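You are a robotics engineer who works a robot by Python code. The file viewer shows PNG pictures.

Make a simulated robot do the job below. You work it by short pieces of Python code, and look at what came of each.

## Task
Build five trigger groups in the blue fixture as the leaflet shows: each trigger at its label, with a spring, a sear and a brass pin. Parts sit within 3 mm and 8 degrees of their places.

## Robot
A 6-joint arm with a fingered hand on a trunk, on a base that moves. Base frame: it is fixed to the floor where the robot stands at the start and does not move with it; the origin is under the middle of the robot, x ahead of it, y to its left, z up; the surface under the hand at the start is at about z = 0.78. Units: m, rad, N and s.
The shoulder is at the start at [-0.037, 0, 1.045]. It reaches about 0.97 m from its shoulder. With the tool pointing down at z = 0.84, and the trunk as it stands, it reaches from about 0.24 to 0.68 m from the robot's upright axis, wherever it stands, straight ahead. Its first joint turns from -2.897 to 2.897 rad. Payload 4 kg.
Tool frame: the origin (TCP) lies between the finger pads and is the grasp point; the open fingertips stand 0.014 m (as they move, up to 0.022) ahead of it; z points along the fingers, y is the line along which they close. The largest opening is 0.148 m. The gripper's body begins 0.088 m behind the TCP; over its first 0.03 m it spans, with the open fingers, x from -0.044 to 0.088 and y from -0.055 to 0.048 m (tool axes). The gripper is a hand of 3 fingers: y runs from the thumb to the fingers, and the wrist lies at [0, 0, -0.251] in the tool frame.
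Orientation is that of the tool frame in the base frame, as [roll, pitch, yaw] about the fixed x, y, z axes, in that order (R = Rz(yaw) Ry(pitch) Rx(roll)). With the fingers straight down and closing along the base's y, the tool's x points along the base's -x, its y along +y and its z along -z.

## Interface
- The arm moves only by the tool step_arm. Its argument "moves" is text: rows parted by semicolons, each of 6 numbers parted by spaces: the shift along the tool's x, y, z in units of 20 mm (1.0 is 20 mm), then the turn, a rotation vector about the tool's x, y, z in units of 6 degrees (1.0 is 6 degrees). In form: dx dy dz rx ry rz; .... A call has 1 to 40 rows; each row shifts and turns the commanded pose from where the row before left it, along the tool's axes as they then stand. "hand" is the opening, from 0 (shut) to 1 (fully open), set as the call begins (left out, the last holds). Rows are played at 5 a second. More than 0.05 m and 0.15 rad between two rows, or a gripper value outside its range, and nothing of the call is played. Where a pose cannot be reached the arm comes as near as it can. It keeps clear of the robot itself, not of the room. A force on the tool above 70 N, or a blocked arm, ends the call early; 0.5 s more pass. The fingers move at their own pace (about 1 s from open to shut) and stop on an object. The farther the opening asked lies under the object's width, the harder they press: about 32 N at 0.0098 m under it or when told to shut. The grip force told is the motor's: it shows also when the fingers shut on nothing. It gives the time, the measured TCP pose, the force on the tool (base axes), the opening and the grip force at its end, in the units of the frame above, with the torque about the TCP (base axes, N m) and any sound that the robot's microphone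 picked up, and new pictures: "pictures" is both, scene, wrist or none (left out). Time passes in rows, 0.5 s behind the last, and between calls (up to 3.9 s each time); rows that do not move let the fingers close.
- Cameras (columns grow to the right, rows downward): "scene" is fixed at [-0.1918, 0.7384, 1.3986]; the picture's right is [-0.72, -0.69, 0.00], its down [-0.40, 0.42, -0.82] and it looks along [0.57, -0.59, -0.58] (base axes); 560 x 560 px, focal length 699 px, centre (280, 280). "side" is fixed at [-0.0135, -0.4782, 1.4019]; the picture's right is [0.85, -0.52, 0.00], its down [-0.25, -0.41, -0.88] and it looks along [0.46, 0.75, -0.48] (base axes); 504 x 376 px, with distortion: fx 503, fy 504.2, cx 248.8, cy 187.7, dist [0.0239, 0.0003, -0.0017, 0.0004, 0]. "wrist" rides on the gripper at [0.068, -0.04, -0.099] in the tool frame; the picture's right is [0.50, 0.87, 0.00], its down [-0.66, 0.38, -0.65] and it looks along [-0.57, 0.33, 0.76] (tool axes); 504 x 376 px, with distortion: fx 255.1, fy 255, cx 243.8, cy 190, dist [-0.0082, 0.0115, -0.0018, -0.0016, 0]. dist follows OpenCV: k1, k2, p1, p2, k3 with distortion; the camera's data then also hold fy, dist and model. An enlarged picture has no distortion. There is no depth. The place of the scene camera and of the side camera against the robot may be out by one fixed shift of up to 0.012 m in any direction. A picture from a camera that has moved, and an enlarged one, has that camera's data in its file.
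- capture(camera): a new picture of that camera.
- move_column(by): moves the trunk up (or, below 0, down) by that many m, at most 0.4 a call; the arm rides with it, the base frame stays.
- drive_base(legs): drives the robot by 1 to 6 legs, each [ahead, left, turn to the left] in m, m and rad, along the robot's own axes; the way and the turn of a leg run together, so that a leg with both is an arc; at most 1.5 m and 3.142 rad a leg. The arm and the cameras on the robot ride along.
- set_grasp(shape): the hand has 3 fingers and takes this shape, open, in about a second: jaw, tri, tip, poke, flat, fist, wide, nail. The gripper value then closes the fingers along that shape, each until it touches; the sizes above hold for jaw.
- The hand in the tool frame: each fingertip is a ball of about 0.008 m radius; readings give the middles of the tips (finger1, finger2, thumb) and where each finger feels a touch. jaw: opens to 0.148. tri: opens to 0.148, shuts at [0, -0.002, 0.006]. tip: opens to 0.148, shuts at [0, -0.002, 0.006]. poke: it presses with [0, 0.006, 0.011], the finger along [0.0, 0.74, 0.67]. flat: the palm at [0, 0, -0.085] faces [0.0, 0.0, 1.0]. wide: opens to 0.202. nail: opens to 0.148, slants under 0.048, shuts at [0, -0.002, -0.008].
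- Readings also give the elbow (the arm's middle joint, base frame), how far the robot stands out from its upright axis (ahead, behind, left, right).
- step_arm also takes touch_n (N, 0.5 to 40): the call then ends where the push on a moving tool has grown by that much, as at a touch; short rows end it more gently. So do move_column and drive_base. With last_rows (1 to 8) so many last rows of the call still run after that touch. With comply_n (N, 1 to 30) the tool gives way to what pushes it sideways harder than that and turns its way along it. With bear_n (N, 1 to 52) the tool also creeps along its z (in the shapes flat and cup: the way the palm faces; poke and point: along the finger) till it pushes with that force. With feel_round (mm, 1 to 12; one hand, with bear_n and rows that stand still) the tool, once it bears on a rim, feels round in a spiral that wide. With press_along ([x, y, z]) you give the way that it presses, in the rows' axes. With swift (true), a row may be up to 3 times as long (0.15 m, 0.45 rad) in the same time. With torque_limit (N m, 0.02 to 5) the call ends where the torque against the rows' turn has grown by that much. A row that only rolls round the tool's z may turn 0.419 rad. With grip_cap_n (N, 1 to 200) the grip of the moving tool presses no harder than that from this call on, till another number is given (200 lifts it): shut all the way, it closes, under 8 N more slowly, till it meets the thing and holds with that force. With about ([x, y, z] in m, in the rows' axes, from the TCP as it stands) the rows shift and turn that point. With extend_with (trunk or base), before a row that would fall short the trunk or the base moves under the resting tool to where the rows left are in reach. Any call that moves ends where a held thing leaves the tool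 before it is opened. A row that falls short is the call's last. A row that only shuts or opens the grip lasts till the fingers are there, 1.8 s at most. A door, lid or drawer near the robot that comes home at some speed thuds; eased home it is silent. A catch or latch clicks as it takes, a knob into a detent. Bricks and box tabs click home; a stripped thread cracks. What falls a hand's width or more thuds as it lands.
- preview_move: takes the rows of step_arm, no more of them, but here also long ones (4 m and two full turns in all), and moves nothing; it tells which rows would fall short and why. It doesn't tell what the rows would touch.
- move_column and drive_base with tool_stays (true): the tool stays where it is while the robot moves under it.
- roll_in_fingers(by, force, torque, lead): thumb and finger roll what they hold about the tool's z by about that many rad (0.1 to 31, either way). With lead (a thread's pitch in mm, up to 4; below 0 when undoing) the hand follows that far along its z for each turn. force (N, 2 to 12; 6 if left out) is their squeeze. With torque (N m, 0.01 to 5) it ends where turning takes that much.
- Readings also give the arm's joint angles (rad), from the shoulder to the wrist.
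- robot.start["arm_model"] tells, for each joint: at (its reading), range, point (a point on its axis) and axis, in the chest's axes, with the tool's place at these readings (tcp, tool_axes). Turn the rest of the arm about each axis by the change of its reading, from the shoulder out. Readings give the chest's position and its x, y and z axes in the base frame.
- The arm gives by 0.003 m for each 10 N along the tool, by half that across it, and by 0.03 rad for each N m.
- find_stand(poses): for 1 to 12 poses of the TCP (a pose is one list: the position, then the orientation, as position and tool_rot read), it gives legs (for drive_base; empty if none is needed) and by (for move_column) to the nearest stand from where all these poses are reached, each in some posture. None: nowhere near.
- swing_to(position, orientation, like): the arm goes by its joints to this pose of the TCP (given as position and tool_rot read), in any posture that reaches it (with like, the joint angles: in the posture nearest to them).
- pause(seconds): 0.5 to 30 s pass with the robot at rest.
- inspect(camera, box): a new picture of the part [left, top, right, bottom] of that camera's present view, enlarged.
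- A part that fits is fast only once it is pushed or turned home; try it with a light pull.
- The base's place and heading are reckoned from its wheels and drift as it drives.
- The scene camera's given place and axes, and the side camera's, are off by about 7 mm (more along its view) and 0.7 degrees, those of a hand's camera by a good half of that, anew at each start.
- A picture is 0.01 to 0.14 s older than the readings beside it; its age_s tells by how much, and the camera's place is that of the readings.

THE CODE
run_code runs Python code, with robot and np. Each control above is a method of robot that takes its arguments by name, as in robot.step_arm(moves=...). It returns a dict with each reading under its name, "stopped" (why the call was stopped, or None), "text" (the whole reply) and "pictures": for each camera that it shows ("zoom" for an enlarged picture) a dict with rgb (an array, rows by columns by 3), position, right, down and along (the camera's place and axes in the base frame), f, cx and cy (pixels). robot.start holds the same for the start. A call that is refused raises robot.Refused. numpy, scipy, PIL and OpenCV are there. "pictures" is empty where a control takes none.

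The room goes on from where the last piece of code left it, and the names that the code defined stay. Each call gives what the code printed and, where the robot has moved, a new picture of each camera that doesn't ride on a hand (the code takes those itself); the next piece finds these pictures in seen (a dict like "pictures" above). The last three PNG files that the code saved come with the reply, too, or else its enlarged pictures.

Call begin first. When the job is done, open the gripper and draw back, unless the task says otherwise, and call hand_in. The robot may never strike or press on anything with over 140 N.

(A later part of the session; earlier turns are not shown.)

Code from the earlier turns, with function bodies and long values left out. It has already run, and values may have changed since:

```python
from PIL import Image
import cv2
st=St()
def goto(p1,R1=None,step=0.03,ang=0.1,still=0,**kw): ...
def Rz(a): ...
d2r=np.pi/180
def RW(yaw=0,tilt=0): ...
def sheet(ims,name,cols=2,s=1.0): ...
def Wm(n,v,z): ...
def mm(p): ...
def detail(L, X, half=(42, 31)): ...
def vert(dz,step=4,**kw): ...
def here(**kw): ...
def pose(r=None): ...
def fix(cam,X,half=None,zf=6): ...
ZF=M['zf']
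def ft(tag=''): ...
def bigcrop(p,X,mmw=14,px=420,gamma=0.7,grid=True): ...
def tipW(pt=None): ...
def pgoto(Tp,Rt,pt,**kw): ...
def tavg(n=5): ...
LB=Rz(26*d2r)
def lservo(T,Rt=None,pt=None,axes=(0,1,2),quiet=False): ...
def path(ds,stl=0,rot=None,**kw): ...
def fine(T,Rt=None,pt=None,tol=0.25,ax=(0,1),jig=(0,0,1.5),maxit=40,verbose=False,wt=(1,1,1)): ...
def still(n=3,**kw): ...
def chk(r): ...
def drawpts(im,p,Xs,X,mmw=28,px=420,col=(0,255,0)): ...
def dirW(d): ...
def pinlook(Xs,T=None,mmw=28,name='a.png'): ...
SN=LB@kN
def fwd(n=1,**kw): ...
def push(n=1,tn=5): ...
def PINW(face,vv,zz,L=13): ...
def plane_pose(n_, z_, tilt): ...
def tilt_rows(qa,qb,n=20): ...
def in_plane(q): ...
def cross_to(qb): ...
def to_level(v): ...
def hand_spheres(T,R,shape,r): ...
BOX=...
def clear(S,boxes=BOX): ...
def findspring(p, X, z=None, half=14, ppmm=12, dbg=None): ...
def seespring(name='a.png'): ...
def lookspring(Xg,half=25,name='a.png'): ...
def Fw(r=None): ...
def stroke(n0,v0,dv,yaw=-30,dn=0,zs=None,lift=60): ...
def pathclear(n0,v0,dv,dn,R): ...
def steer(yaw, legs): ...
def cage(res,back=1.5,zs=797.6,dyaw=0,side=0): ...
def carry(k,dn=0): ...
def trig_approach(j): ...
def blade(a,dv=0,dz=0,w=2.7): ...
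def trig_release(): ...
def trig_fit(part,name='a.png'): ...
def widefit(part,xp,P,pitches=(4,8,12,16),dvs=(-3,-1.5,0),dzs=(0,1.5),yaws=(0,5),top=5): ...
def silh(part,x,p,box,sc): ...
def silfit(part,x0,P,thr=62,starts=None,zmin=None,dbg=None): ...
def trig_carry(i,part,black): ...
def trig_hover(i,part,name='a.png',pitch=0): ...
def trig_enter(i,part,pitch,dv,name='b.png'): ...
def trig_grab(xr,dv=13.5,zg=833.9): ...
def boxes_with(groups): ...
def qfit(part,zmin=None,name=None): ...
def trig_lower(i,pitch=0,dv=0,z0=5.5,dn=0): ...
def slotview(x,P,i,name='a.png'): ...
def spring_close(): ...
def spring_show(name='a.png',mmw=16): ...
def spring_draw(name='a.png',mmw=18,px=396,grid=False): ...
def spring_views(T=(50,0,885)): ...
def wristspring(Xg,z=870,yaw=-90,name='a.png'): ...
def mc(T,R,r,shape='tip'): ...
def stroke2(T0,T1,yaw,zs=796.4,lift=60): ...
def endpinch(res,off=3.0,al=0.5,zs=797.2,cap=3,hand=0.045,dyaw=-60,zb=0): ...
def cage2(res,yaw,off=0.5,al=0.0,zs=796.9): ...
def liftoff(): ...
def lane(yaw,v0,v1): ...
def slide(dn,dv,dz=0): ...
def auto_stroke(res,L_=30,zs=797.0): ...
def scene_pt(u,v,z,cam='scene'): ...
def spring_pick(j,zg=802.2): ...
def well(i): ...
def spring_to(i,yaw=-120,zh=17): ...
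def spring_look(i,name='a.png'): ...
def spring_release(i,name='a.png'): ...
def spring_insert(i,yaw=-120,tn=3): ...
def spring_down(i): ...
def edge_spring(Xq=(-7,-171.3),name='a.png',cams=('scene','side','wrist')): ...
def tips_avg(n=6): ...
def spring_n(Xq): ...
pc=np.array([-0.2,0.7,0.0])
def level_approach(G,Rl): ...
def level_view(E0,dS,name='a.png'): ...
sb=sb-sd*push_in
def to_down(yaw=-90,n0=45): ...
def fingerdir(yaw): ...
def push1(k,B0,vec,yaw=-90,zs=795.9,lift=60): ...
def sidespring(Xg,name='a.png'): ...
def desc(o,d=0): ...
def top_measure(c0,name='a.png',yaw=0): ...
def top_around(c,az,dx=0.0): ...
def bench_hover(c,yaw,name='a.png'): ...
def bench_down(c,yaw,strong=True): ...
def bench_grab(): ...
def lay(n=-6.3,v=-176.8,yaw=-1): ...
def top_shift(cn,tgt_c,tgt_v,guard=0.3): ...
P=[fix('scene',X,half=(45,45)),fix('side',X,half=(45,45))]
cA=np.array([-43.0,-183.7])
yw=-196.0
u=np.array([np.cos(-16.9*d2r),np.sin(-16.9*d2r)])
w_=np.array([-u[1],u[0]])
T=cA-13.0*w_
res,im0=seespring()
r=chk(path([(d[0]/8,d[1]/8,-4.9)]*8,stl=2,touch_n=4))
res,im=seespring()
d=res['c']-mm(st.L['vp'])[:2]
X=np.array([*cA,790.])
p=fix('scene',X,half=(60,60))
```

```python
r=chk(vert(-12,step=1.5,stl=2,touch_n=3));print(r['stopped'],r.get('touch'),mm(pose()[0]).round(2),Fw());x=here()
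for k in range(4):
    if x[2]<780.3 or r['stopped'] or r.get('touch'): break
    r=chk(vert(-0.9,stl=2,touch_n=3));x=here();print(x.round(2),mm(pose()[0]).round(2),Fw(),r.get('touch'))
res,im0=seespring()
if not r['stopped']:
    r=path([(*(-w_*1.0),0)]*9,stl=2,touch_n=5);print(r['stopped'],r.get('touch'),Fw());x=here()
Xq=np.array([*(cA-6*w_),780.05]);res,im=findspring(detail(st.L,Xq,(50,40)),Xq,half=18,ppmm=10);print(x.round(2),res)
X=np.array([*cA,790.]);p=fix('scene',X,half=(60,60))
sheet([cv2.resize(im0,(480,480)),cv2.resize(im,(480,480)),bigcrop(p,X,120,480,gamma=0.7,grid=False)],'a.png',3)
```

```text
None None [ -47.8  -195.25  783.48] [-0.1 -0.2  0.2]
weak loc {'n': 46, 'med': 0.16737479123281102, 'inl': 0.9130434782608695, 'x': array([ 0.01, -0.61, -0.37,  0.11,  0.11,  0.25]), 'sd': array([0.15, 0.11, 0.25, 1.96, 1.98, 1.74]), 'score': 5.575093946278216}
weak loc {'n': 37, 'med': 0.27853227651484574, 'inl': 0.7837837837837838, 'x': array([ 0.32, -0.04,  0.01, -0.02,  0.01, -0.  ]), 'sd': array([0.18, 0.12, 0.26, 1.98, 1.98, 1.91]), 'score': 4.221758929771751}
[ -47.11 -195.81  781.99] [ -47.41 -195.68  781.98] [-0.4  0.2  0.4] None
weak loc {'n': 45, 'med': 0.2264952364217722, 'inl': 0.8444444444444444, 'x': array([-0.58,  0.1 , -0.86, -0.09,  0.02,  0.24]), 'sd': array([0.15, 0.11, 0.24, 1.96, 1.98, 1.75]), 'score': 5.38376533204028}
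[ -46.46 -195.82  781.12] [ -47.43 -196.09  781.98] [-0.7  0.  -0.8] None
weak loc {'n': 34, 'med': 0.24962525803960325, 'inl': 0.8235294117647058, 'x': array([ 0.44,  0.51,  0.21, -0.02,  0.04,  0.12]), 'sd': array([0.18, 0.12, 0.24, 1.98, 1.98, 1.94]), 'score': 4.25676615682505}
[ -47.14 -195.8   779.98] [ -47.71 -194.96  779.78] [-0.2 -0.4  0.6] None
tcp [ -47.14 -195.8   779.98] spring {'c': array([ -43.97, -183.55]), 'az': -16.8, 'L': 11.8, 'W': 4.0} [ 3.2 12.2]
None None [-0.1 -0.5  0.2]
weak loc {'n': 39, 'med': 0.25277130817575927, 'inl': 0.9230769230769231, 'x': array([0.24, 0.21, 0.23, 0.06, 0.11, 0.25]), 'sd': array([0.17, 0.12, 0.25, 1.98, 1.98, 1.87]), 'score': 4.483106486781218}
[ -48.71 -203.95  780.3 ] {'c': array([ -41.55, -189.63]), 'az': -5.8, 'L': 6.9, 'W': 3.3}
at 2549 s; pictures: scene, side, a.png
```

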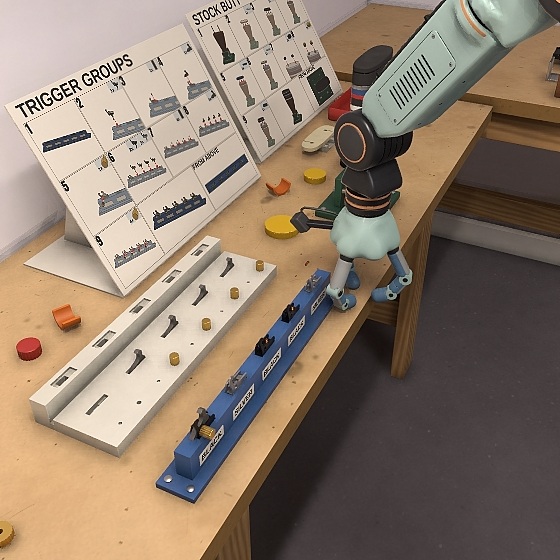

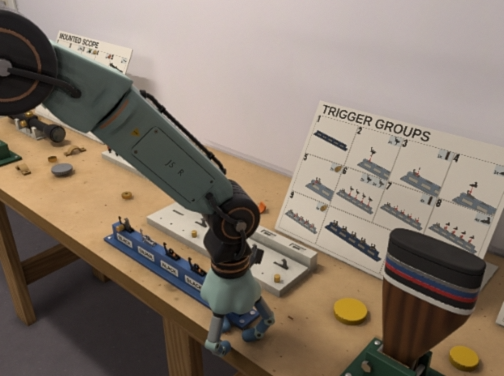

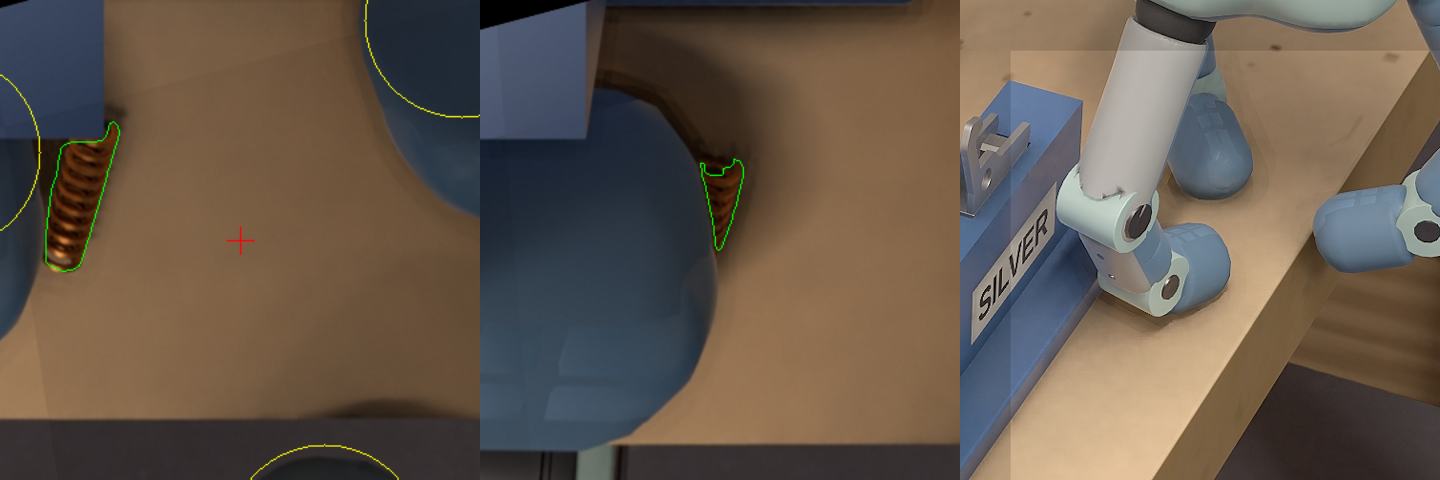

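```python
r=path([(*(-w_*1.0),0)]*11,stl=1,touch_n=5);print(r['stopped'],r.get('touch'),Fw())
path([(*(w_*1.0),0)]*3);vert(4,step=1);vert(45,step=9,stl=1)
chk(goto(Wm(-47,-200,835),RW(-196),step=0.008,still=2));x=here();res,im=seespring();print(mm(pose()[0]).round(2))
Image.fromarray(im).save('a.png')
c=res['c'];print([(yw_,mc((*c,779.4),RW(yw_),13.3,'nail')) for yw_ in (155,160,165,170)])
```

```text
None None [0.5 0.6 0.5]
weak loc {'n': 30, 'med': 0.41450131006963953, 'inl': 0.7666666666666667, 'x': array([-0.14,  0.31, -0.35, -0.03,  0.05,  0.15]), 'sd': array([0.24, 0.11, 0.5 , 1.98, 2.  , 1.95]), 'score': 3.554921294013524}
tcp [ -47.92 -200.17  833.12] spring {'c': array([ -48.45, -198.72]), 'az': -16.2, 'L': 10.9, 'W': 3.3} [-0.5  1.4]
[ -47.88 -199.3   833.48]
[(155, {'plate': 2.1}), (160, {'plate': 4.4}), (165, {'plate': 4.0}), (170, {'plate': 2.0})]
at 2556 s; pictures: scene, side, a.png
```

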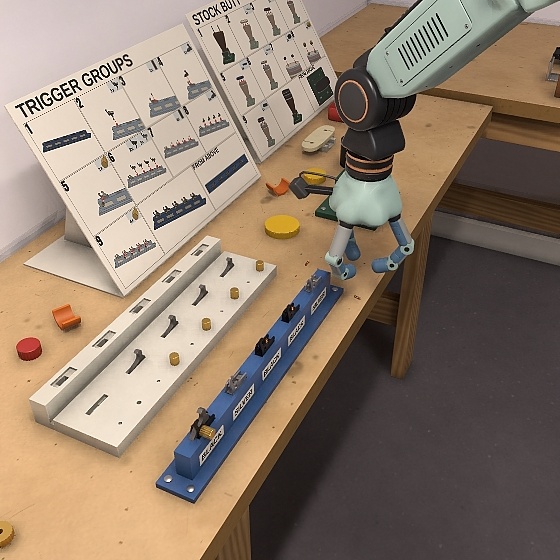

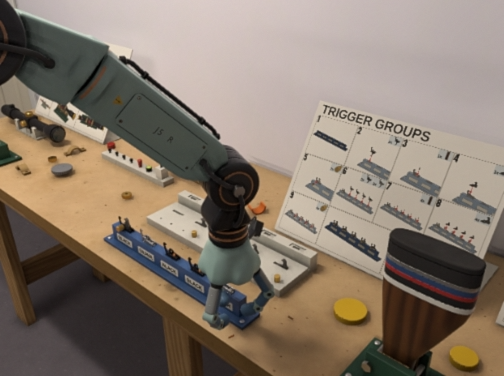

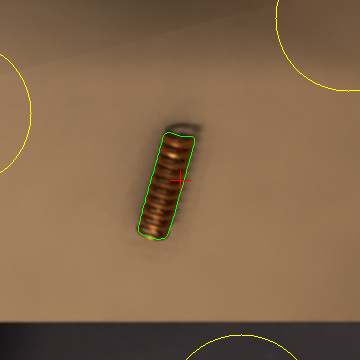

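```python
def bench_centre(yaw,az,zs=(797,789,783.6)):
    u=np.array([np.cos(az*d2r),np.sin(az*d2r)]);ty=np.array([-np.sin(yaw*d2r),np.cos(yaw*d2r)])
    still(4,hand=0.085);here();res,im=seespring();ims=[]
    for z in zs:
        d=res['c']+0.5*ty-mm(st.L['vp'])[:2];dz=z-mm(pose()[0])[2];m=max(3,int(abs(dz)/(4 if z>795 else 1.3)))
        rows=[(d[0]/2,d[1]/2,dz/m)]*2+[(0,0,dz/m)]*(m-2)
        r=chk(path(rows,stl=2,touch_n=3));here();res,im=seespring();d=res['c']-mm(st.L['vp'])[:2];print('z',mm(pose()[0])[2].round(1),'along',round(d@u,2),'tool y',round(d@ty,2),r['stopped'],r.get('touch'));ims.append(im)
        if r['stopped']: break
    sheet(ims,'a.png',3);return d@u,d@ty
al,ay=bench_centre(-196,-16.2)
```

```text
weak loc {'n': 47, 'med': 0.784989362077355, 'inl': 0.5106382978723404, 'x': array([ 0.53, -0.72,  0.4 ,  0.15, -0.  ,  0.11]), 'sd': array([0.17, 0.12, 0.44, 1.97, 2.  , 1.9 ]), 'score': 3.487422594438582}
tcp [ -46.1  -200.24  833.88] spring {'c': array([ -46.96, -198.69]), 'az': -16.2, 'L': 11.0, 'W': 3.4} [-0.9  1.6]
weak loc {'n': 40, 'med': 0.07332930840674928, 'inl': 0.725, 'x': array([-0.74, -0.25, -0.41, -0.08, -0.03, -0.01]), 'sd': array([0.16, 0.1 , 0.35, 1.99, 1.99, 1.9 ]), 'score': 4.401674909210598}
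tcp [ -51.26 -199.52  796.87] spring {'c': array([ -50.93, -198.74]), 'az': -15.3, 'L': 11.6, 'W': 4.0} [0.3 0.8]
z 797.3 along 0.1 tool y -0.83 None None
tcp [ -46.95 -199.14  788.22] spring {'c': array([ -46.54, -198.76]), 'az': -14.9, 'L': 11.7, 'W': 4.0} [0.4 0.4]
z 788.6 along 0.28 tool y -0.48 None None
weak loc {'n': 52, 'med': 0.30585296068573686, 'inl': 0.6538461538461539, 'x': array([-0.34,  0.54, -0.96, -0.16,  0.04,  0.08]), 'sd': array([0.19, 0.13, 0.41, 1.97, 1.99, 1.79]), 'score': 3.6453395030620923}
tcp [ -46.69 -199.17  784.62] spring {'c': array([ -46.96, -198.87]), 'az': -14.9, 'L': 11.9, 'W': 4.0} [-0.3  0.3]
z 785.6 along -0.34 tool y -0.21 None None
at 2563 s; pictures: scene, side, a.png
```

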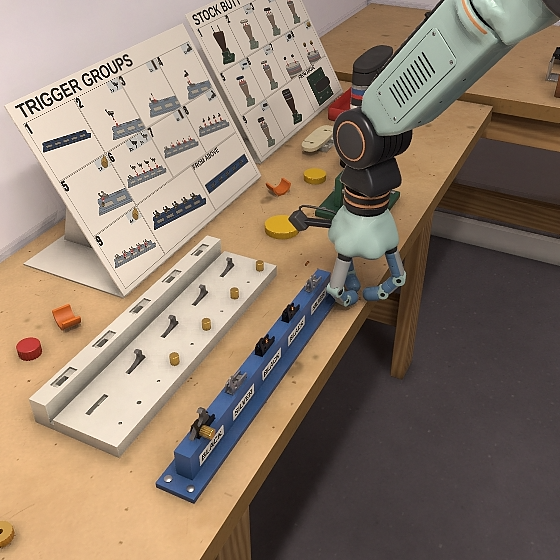

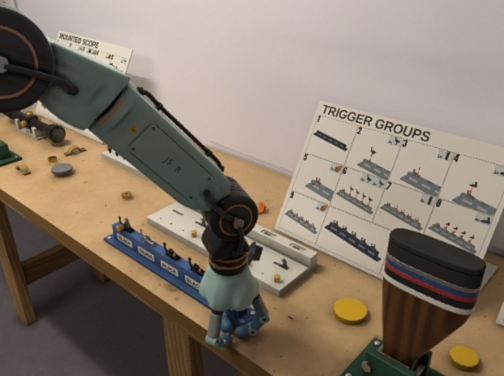

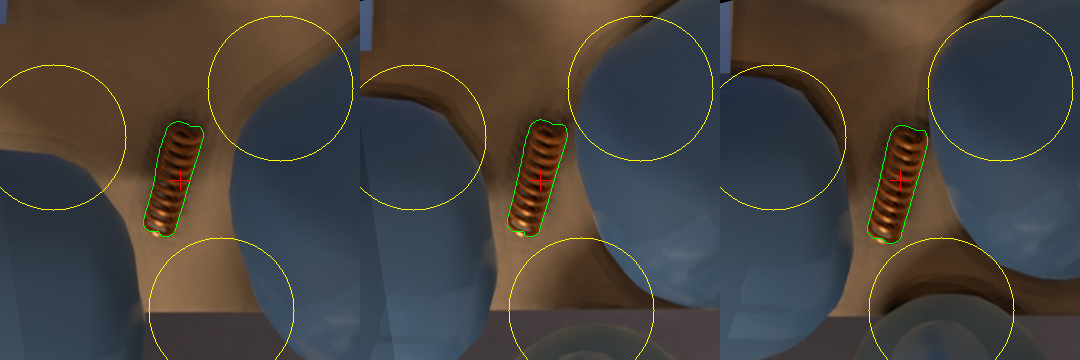

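```python
vert(-2,step=1,stl=1)
def release_safe():
    x=here();A=np.mean([np.array(still(1)['touch'],float)*1e3 for j in range(3)],0);skew=(A[0,0]+A[1,0])/2+A[2,0]/2;print('touch',A.round(1).tolist(),'skew',round(skew,2))
    if x[0]-max(skew,0)*1.3>-8.3 and x[2]<823.65:
        still(5,hand=0.045);still(3,hand=0.075);ft();x=here();edge_spring((-7,-178),cams=('wrist','scene','side'));print(spring_n((-7,-178)))
    else: print('not released')
if bench_grab():
    x=mm(pose()[0]);chk(goto(Wm(x[0],x[1],845),step=0.012))
    chk(goto(Wm(0,-232,862),RW(-130),step=0.012,ang=0.14));chk(goto(Wm(0,-215,862),RW(-40),step=0.012,ang=0.14));chk(goto(Wm(-8,-182,850),RW(-1),step=0.012,ang=0.14));ft()
    x=lay(n=-6.4);release_safe()
```

```text
None 780.18 [0.3 0.6 3.2]
 r [9.9 9.2 7.9] z [-7.8 -8.2 -9.4] w 0.0028 gf 3.9 F [-0.4, -0.3, 1.5] touch [[4.8, -0.8, -3.0], [-6.0, 1.1, -0.7], [-0.2, -3.4, -3.8]]
 r [9.9 9.2 8.9] z [-7.8 -8.2 -8.9] w 0.0025 gf 2.9 F [-0.2, 0.2, 0.0] touch [[4.0, 0.0, -1.4], [-5.5, -0.3, -1.2], [-0.1, -3.6, -3.3]]
 r [9.9 9.2 8.9] z [-7.8 -8.2 -8.9] w 0.0027 gf 4.0 F [0.3, 0.0, 0.4] touch [[4.5, -0.4, -1.3], [-4.4, -0.6, -2.0], [0.4, -3.8, -3.9]]
lservo err [-0.17  0.23 -0.08] [ 0.6 -2.4  2.1]
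 r [9.9 9.2 7.7] z [-7.8 -8.2 -8.6] w 0.0026 gf 3.2 F [-0.6, -0.5, 0.5] touch [[5.0, -1.6, -2.2], [-4.4, -1.4, -2.1], [-1.0, -3.1, -3.2]]
[  -6.19 -177.17  823.6 ] stopped in row 2: the force on the tool changed by as much as was asked; the commanded pose now lies on the row's line, as far along as the tool got
 r [9.9 9.2 7.7] z [-7.8 -8.2 -8.6] w 0.0026 gf 3.8 F [-0.2, 0.6, 0.6] touch [[5.2, -1.5, -2.4], [-6.2, 0.0, -1.3], [-1.0, -3.1, -3.6]]
touch [[4.8, -0.9, -1.8], [-6.1, -0.3, -1.0], [-0.8, -3.0, -2.8]] skew -1.03
 r [11.9 14.3 12.9] z [-7.7 -8.  -8.5] w 0.0105 gf 0.0 F [1.0, 0.8, 0.5] touch None
(np.float64(-11.95), np.float64(0.2), np.float64(-178.96), np.float64(-178.78))
at 2587 s; pictures: scene, side, a.png
```

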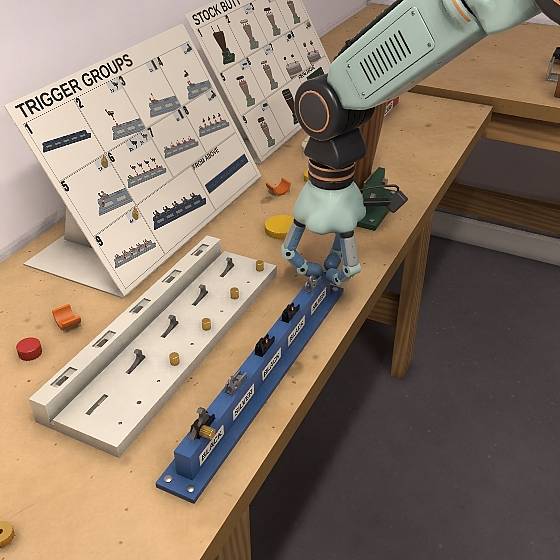

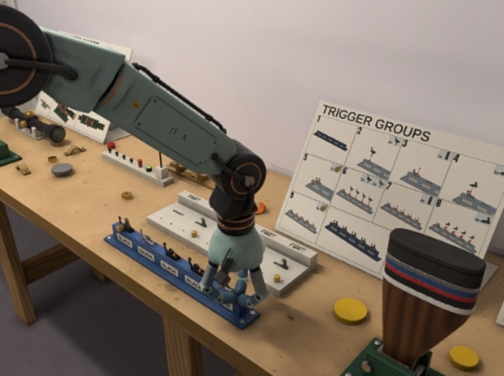

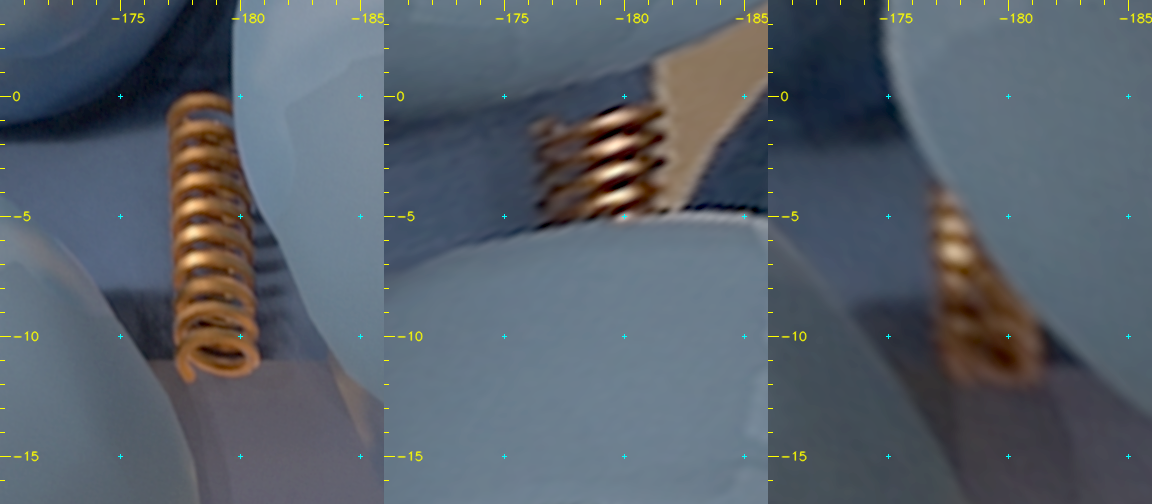

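```python
def far_end(v):
    a=spring_n((-7,v));return a
def nudge_setup(cn,v,az=0):
    chk(vert(3,step=1));chk(vert(10,step=3,stl=1))
    u=np.array([np.cos(az*d2r),np.sin(az*d2r)]);T=np.array([cn+0.2,v])+u*(5.45+1.5-12.7)
    chk(goto(Wm(*T,836),RW(az-30),step=0.004,ang=0.08,hand=0.149,still=2))
    x=fine((*T,830.85),RW(az-30),None,0.33,ax=(0,1,2),wt=(0.6,0.8,1),maxit=20)
    for k in range(8):
        r=chk(vert(-1,stl=1 if x[2]>826 else 2,touch_n=2.5));x=here()
        if r['stopped'] or x[2]<824.3 or r.get('touch'): break
    print(x.round(2),Fw(),r['stopped'],r.get('touch'),spring_n((-7,v)));return x
x=nudge_setup(-6.2,-178.85,1.5);st.h=0.149
st.h-=0.024;still(5,hand=st.h,grip_cap_n=4);here();print(st.h,spring_n((-7,-178.85)))
edge_spring((-7,-178),cams=('wrist','scene','side'))
```

```text
fine 9 err [0.58 0.14 0.14] [-0.5 -3.9  4.8]
[ -12.61 -179.11  823.98] [ 0.6 -0.4 -0.4] None None (np.float64(-11.85), np.float64(1.85), np.float64(-179.33), np.float64(-179.74))
0.125 (np.float64(-13.6), np.float64(-0.15), np.float64(-179.22), np.float64(-179.46))
at 2605 s; pictures: scene, side, a.png
```

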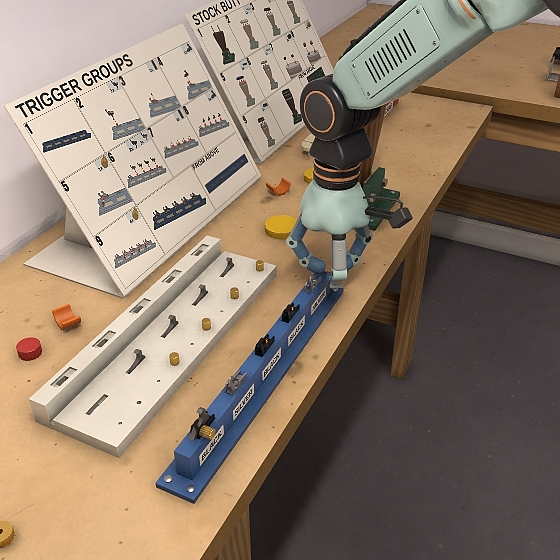

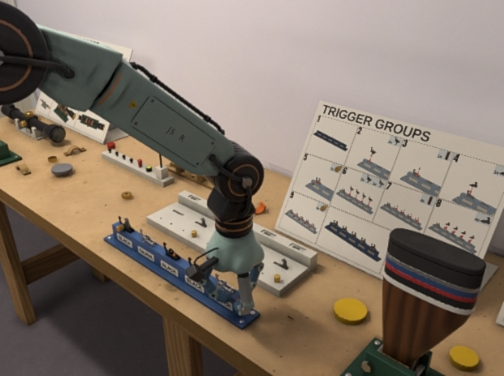

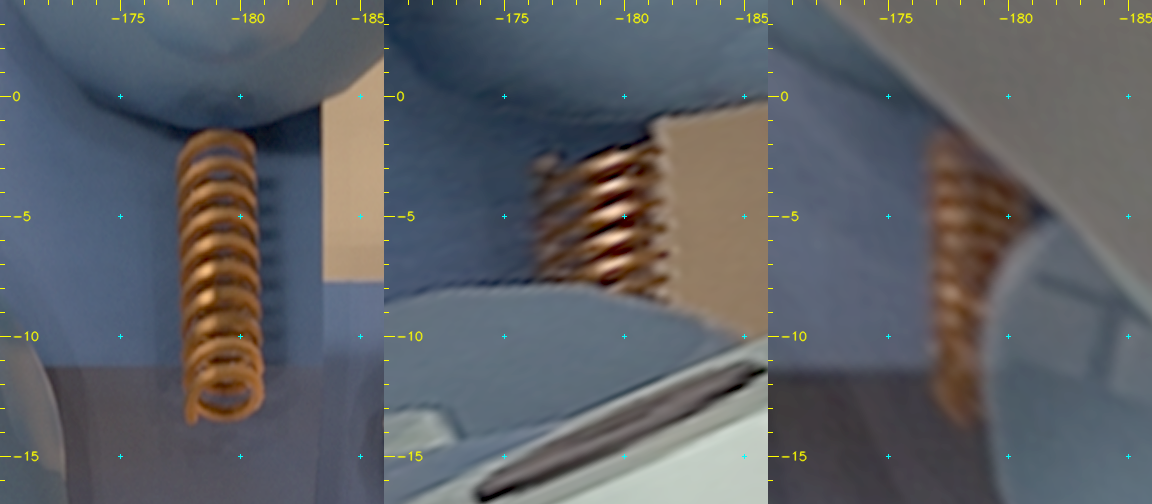

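```python
def nudge_to(near,v,maxd=0.55):
    n0=spring_n((-7,v))[0]
    for k in range(8):
        d=n0-near
        if d<0.15: break
        st.h-=min(d,maxd)/74;still(8,hand=st.h,grip_cap_n=4);here();a=spring_n((-7,v));n0=a[0];print(round(st.h,4),a)
    edge_spring((-7,v+0.8),cams=('wrist','scene','side'))
nudge_to(-14.55,-178.85)
```

```text
0.1176 (np.float64(-13.6), np.float64(-0.2), np.float64(-179.21), np.float64(-179.46))
0.1101 (np.float64(-13.95), np.float64(-0.95), np.float64(-179.21), np.float64(-179.41))
0.1027 (np.float64(-13.95), np.float64(-0.95), np.float64(-179.21), np.float64(-179.41))
0.0953 (np.float64(-15.25), np.float64(-2.9), np.float64(-179.3), np.float64(-179.27))
at 2612 s; pictures: scene, side, a.png
```

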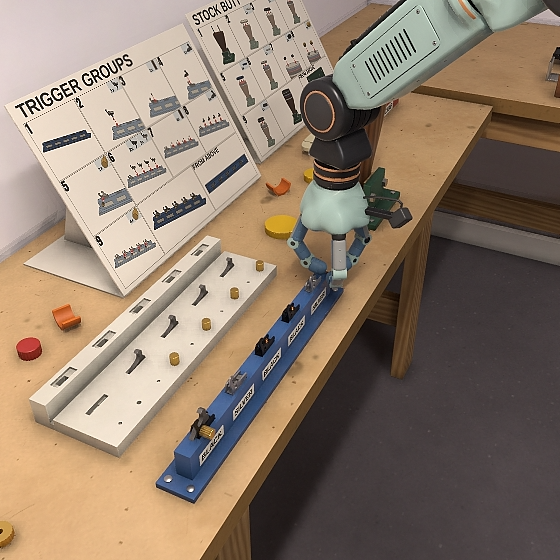

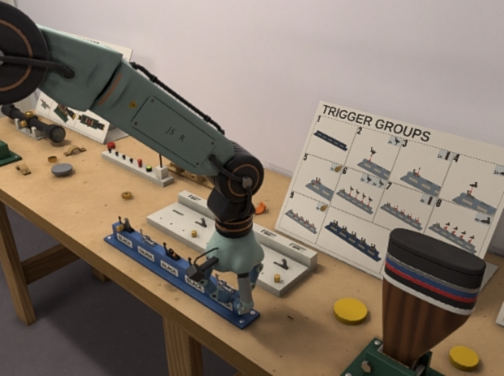

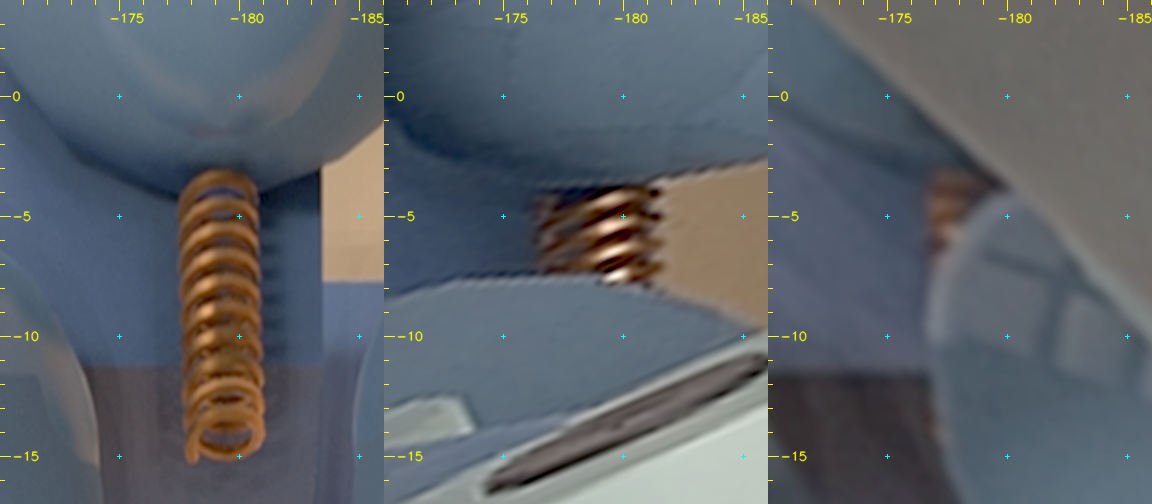

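```python
still(5,hand=0.14);chk(vert(4,step=1,stl=1));chk(vert(14,step=3,stl=1))
res=top_measure((-9.2,-179.1))
edge_spring((-7,-179),name='b.png',cams=('wrist','scene','side'))
```

```text
{'c': array([  -9.26, -178.87]), 'az': 2.5, 'L': 11.2, 'W': 3.3}
at 2618 s; pictures: scene, side, a.png, b.png
```

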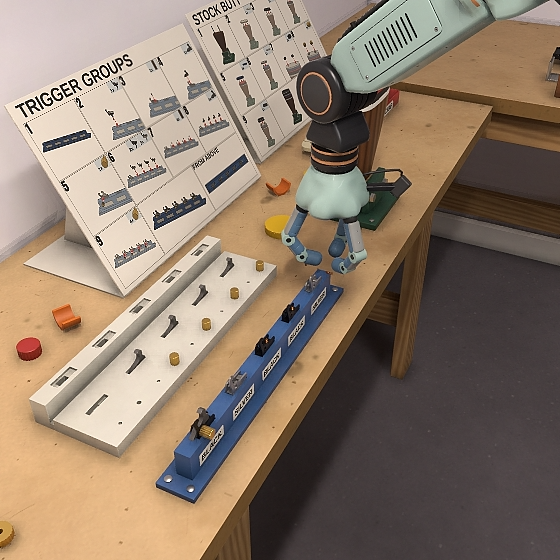

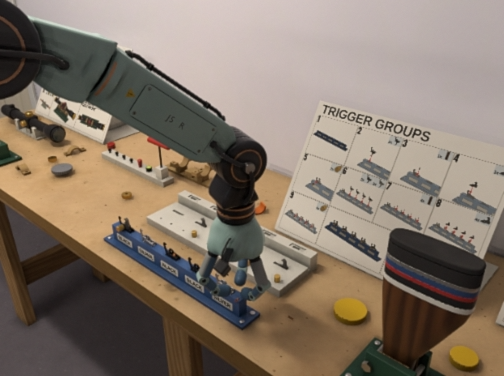

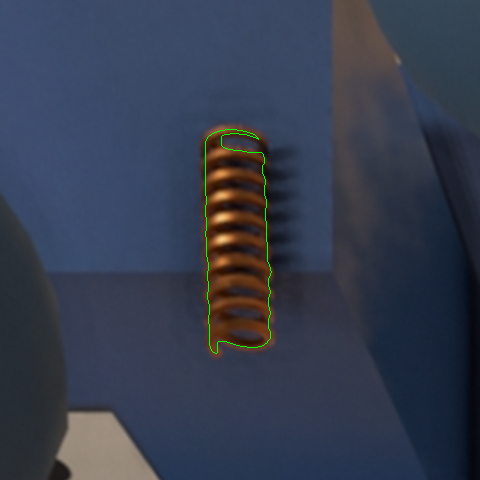

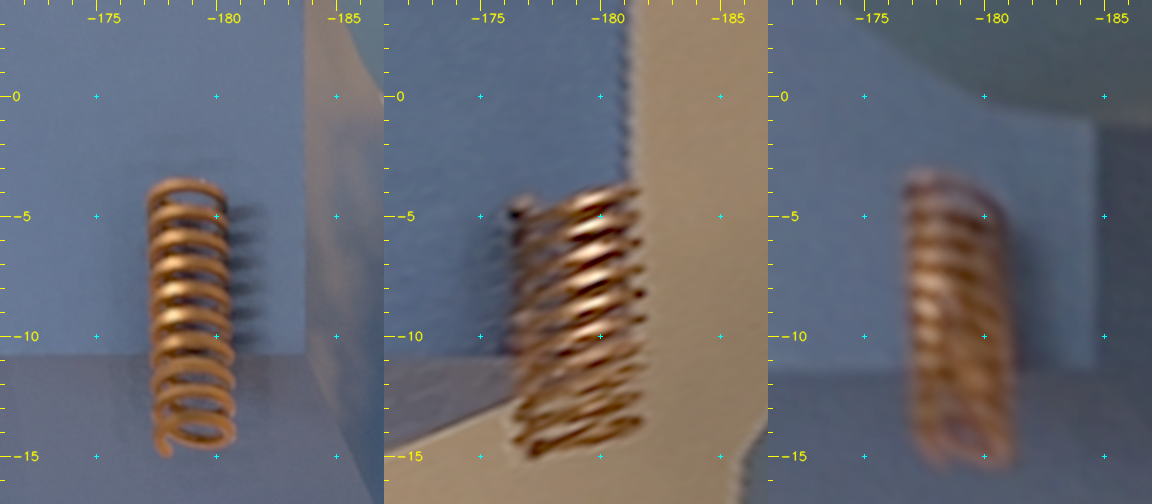

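```python
dS=np.array([np.cos(2*d2r),np.sin(2*d2r),0]);E0=np.array([-14.5,-179.05,ZF+1.65])
chk(goto(Wm(-8,-170,900),RW(0),step=0.012,hand=0.07))
to_level(-178)
Rl=Rz(1.0*d2r)@RW(-150,90);G=E0+dS*3.1+[0,0,0.35]
chk(pgoto((-40,G[1],845),Rl,pc,step=0.008));chk(pgoto((-30,G[1],G[2]),Rl,pc,step=0.005,touch_n=4,still=1));here();print(tipW(pc).round(2),st.L['info']['n'],st.L['info']['inl'])
x=lservo(G-6*SN,Rl,pc)
level_approach(G,Rl);level_view(E0,dS)
```

```text
crossed 20 None [0.002, 0.625, 0.0, 2.505, 0.0, -1.738, 1.059] [-30.8  -2.3 930.8]
[ -30.55 -179.6   822.58] 80 0.9625
lservo err [-0.12  0.08  0.47] [-0.3 -1.5 -0.7]
fine 14 err [-0.    0.04  0.26] [ 0.9 -0.9 -2.2]
[-6.88  0.12 -0.36] [-1.   0.6  0.1] None None
[-4.43  0.21 -0.44] [0.4 0.7 0.3] None None
[-2.17  0.23 -0.49] [-0.2 -0.4 -0.2] None None
[-0.09  0.33 -0.39] [-0.8 -0.4 -0.1] None None
at 2655 s; pictures: scene, side, a.png
```

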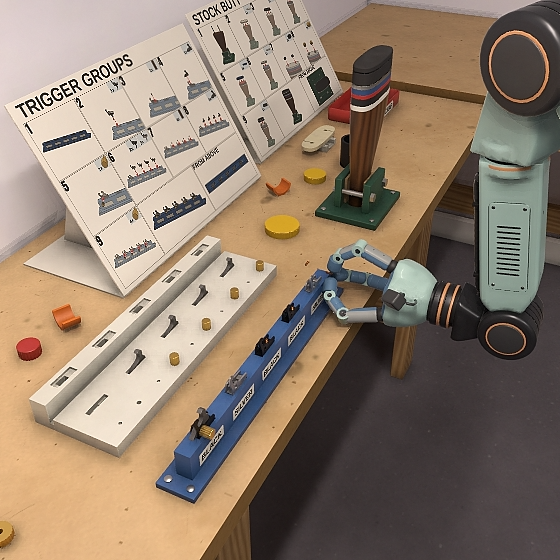

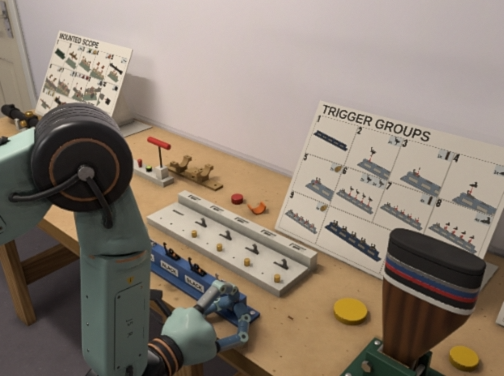

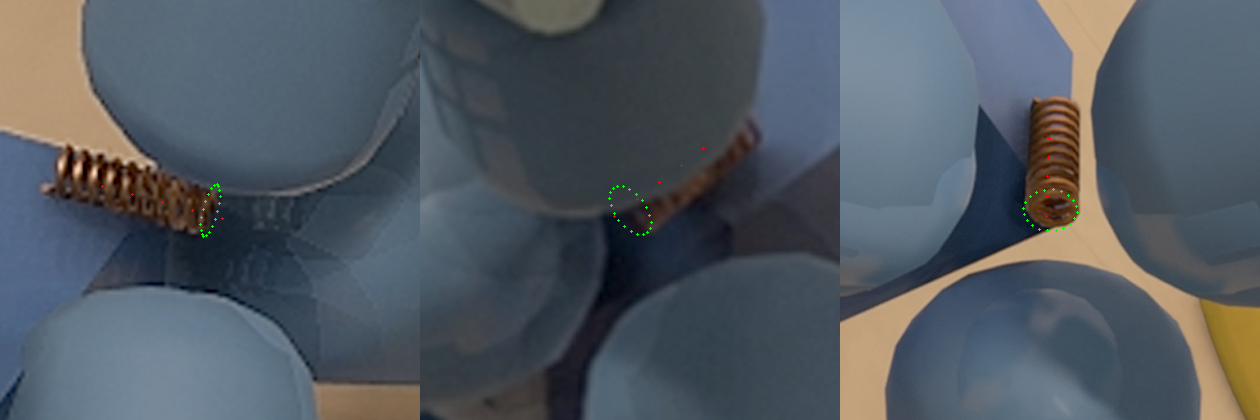

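```python
z0=tipW(pc)[2]
for k in range(3):
    r=path([(0,0,1.0 if k==0 else 0.5)],stl=2,touch_n=3);here();print((tipW(pc)-G).round(2),Fw())
    if tipW(pc)[2]>z0+0.5: break
level_view(E0,dS);print(tips_avg(8).round(2));print(sb,pc)
```

```text
[-0.19  0.4   0.76] [0.4 1.  0.2]
[[ 11.6   7.6  -8.5]
 [-10.8   6.7  -9. ]
 [ -0.2 -13.   -7.6]]
[-0.66651288 -0.21886503  8.73374427] [-0.2  0.7  0. ]
at 2659 s; pictures: scene, side, a.png
```

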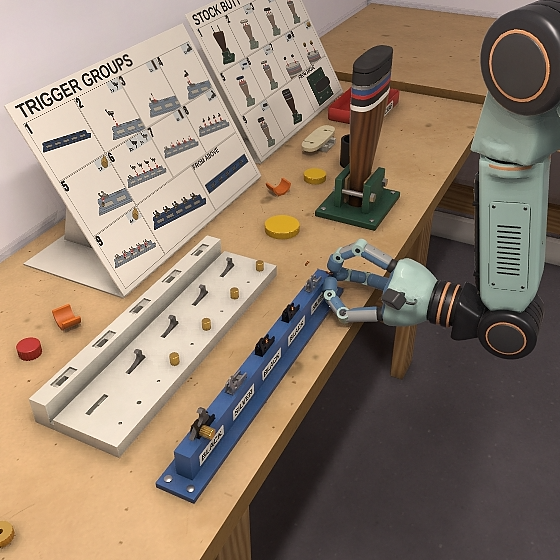

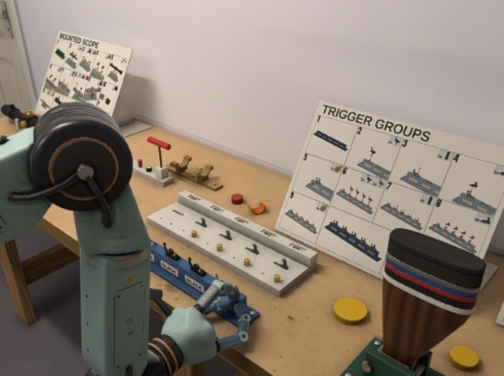

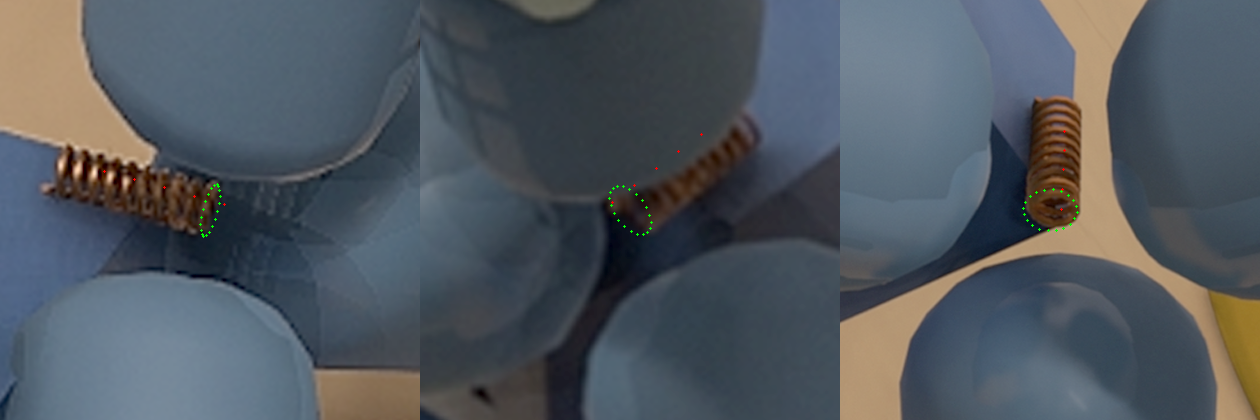

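```python
pc=np.array([-0.6,-0.2,0]);G=E0+dS*3.1+[0,0,0.2];print((tipW(pc)-G).round(2))
for k in range(3):
    e=tipW(pc)-G
    if abs(e[1])<0.5 and abs(e[2])<0.55: break
    r=path([-LB[:,1]*(1 if k==0 else 0.5)] if e[1]>0.5 else [(0,0,-0.6*np.sign(e[2]))],stl=2,touch_n=3);here();print((tipW(pc)-G).round(2),Fw(),r.get('touch'))
e=tipW(pc)-G
def wide_level(name='a.png'):
    X=tipW(pc)+[6,0,-1.5];P=[fix('scene',X,half=(25,25)),fix('side',X,half=(25,25))]
    ims=[bigcrop(p,X,30,480,gamma=0.7,grid=False) for p in P]
    for im,p in zip(ims,P):
        drawpts(im,p,X,np.array([tipW(pc+[0,0,z]) for z in range(0,13)]),30,480,(0,255,0))
    sheet(ims,name,2)
if np.abs(e).max()<0.7:
    still(9,hand=0.0,grip_cap_n=4);ft();tavg(4);here();wide_level('b.png')
    r=chk(vert(3,step=1,stl=1));here();ft();wide_level()
```

```text
[-0.2   0.98  0.12]
[ 0.36 -0.02 -0.11] [ 0.3  0.1 -0.7] None
 r [7.8 8.1 7.1] z [-6.8 -6.9 -8.1] w 0.0001 gf 4.1 F [-1.8, -0.5, 0.2] touch None
tips r [7.8 8.1 7.1] z [-6.8 -6.9 -8.1] w 0.0001 gf 4.3 F [-1.7 -0.4 -0.3] touch [None, None, None]
 r [7.8 8.1 7.1] z [-6.8 -6.9 -8.1] w 0.0001 gf 3.6 F [-1.7, -1.2, -0.4] touch None
at 2665 s; pictures: scene, side, b.png, a.png
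```

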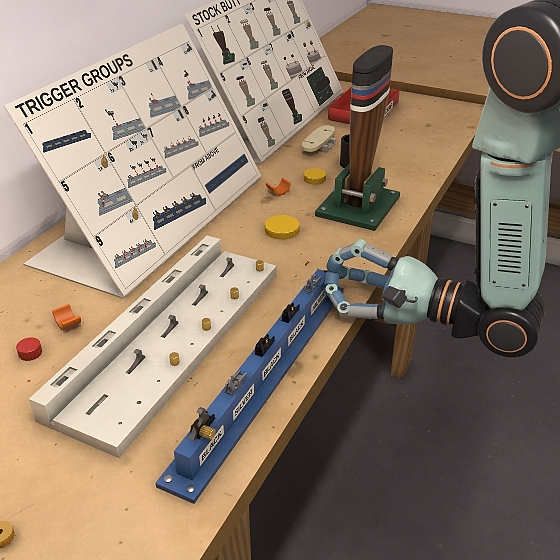

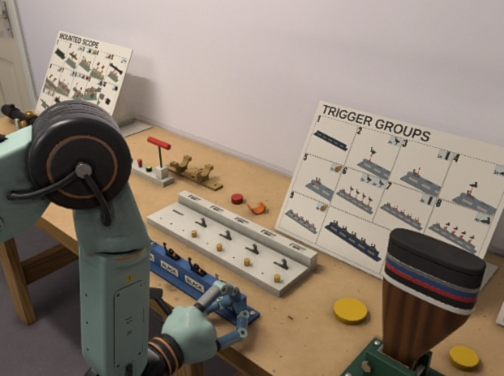

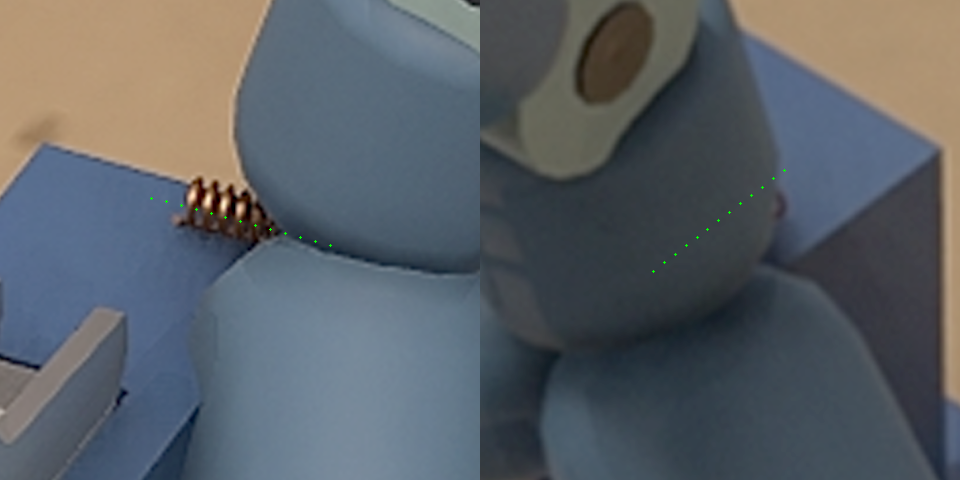

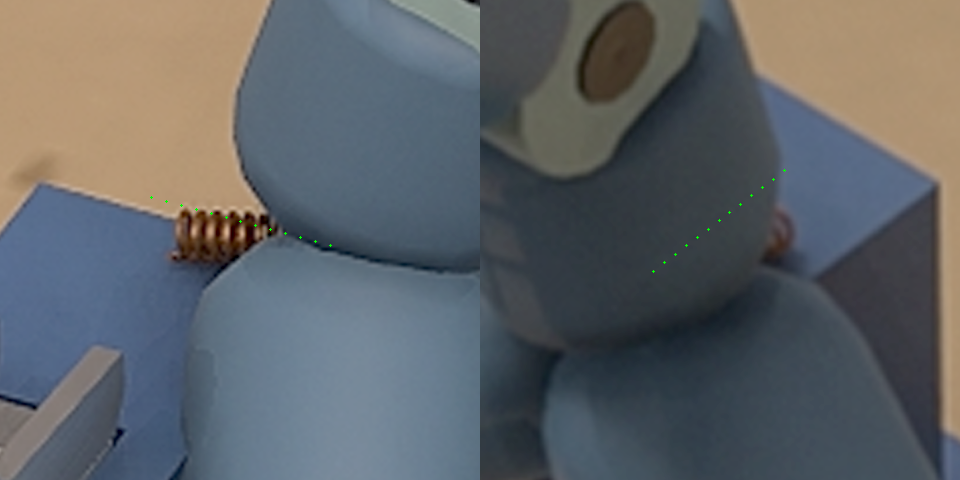

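```python
print(tipW(pc).round(2))
r=path([-LB[:,0]],stl=3,comply_n=None);here();print(tipW(pc).round(2));tavg(4);wide_level('b.png')
still(15);here();wide_level('a.png')
```

```text
[ -11.47 -179.15  826.92]
[ -11.58 -179.09  826.94]
tips r [7.8 8.1 7.1] z [-6.8 -6.9 -8.1] w 0.0001 gf 4.0 F [-0.7  0.3  0.2] touch [None, None, None]
at 2671 s; pictures: scene, side, b.png, a.png
```

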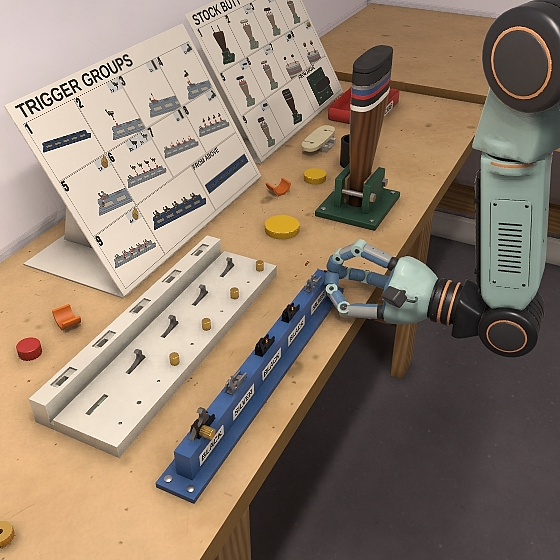

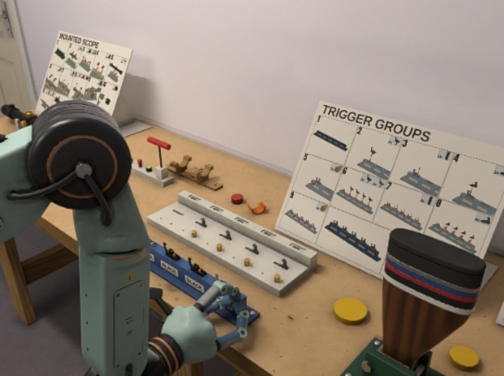

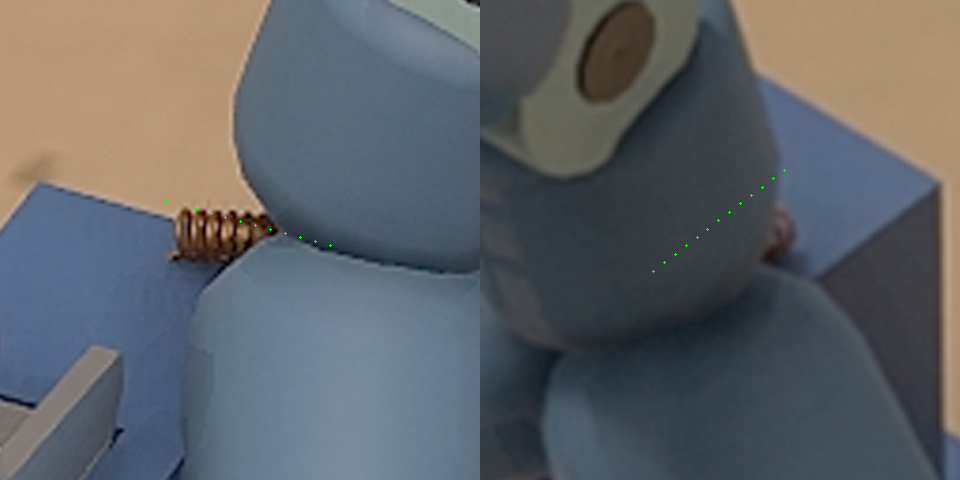

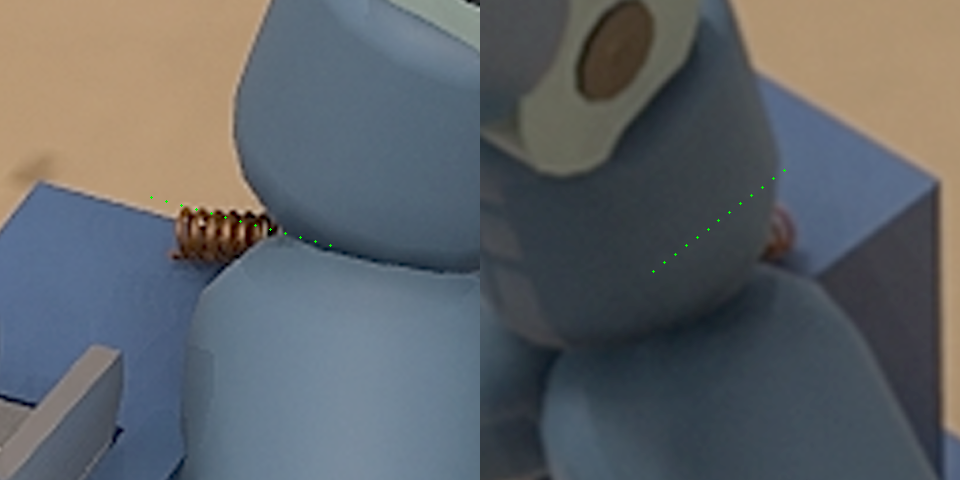

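```python
r=path([-LB[:,0]*0.6,(0,0,1)],stl=2,comply_n=None);here();print(tipW(pc).round(2),Fw());wide_level('b.png')
r=path([(0,0,1)],stl=2,comply_n=None);here();print(tipW(pc).round(2),Fw());wide_level('a.png')
```

```text
[ -12.37 -179.69  827.91] [-0.   0.9 -0.6]
[ -12.5  -179.72  828.96] [-0.4 -0.7 -0.2]
at 2673 s; pictures: scene, side, b.png, a.png
```

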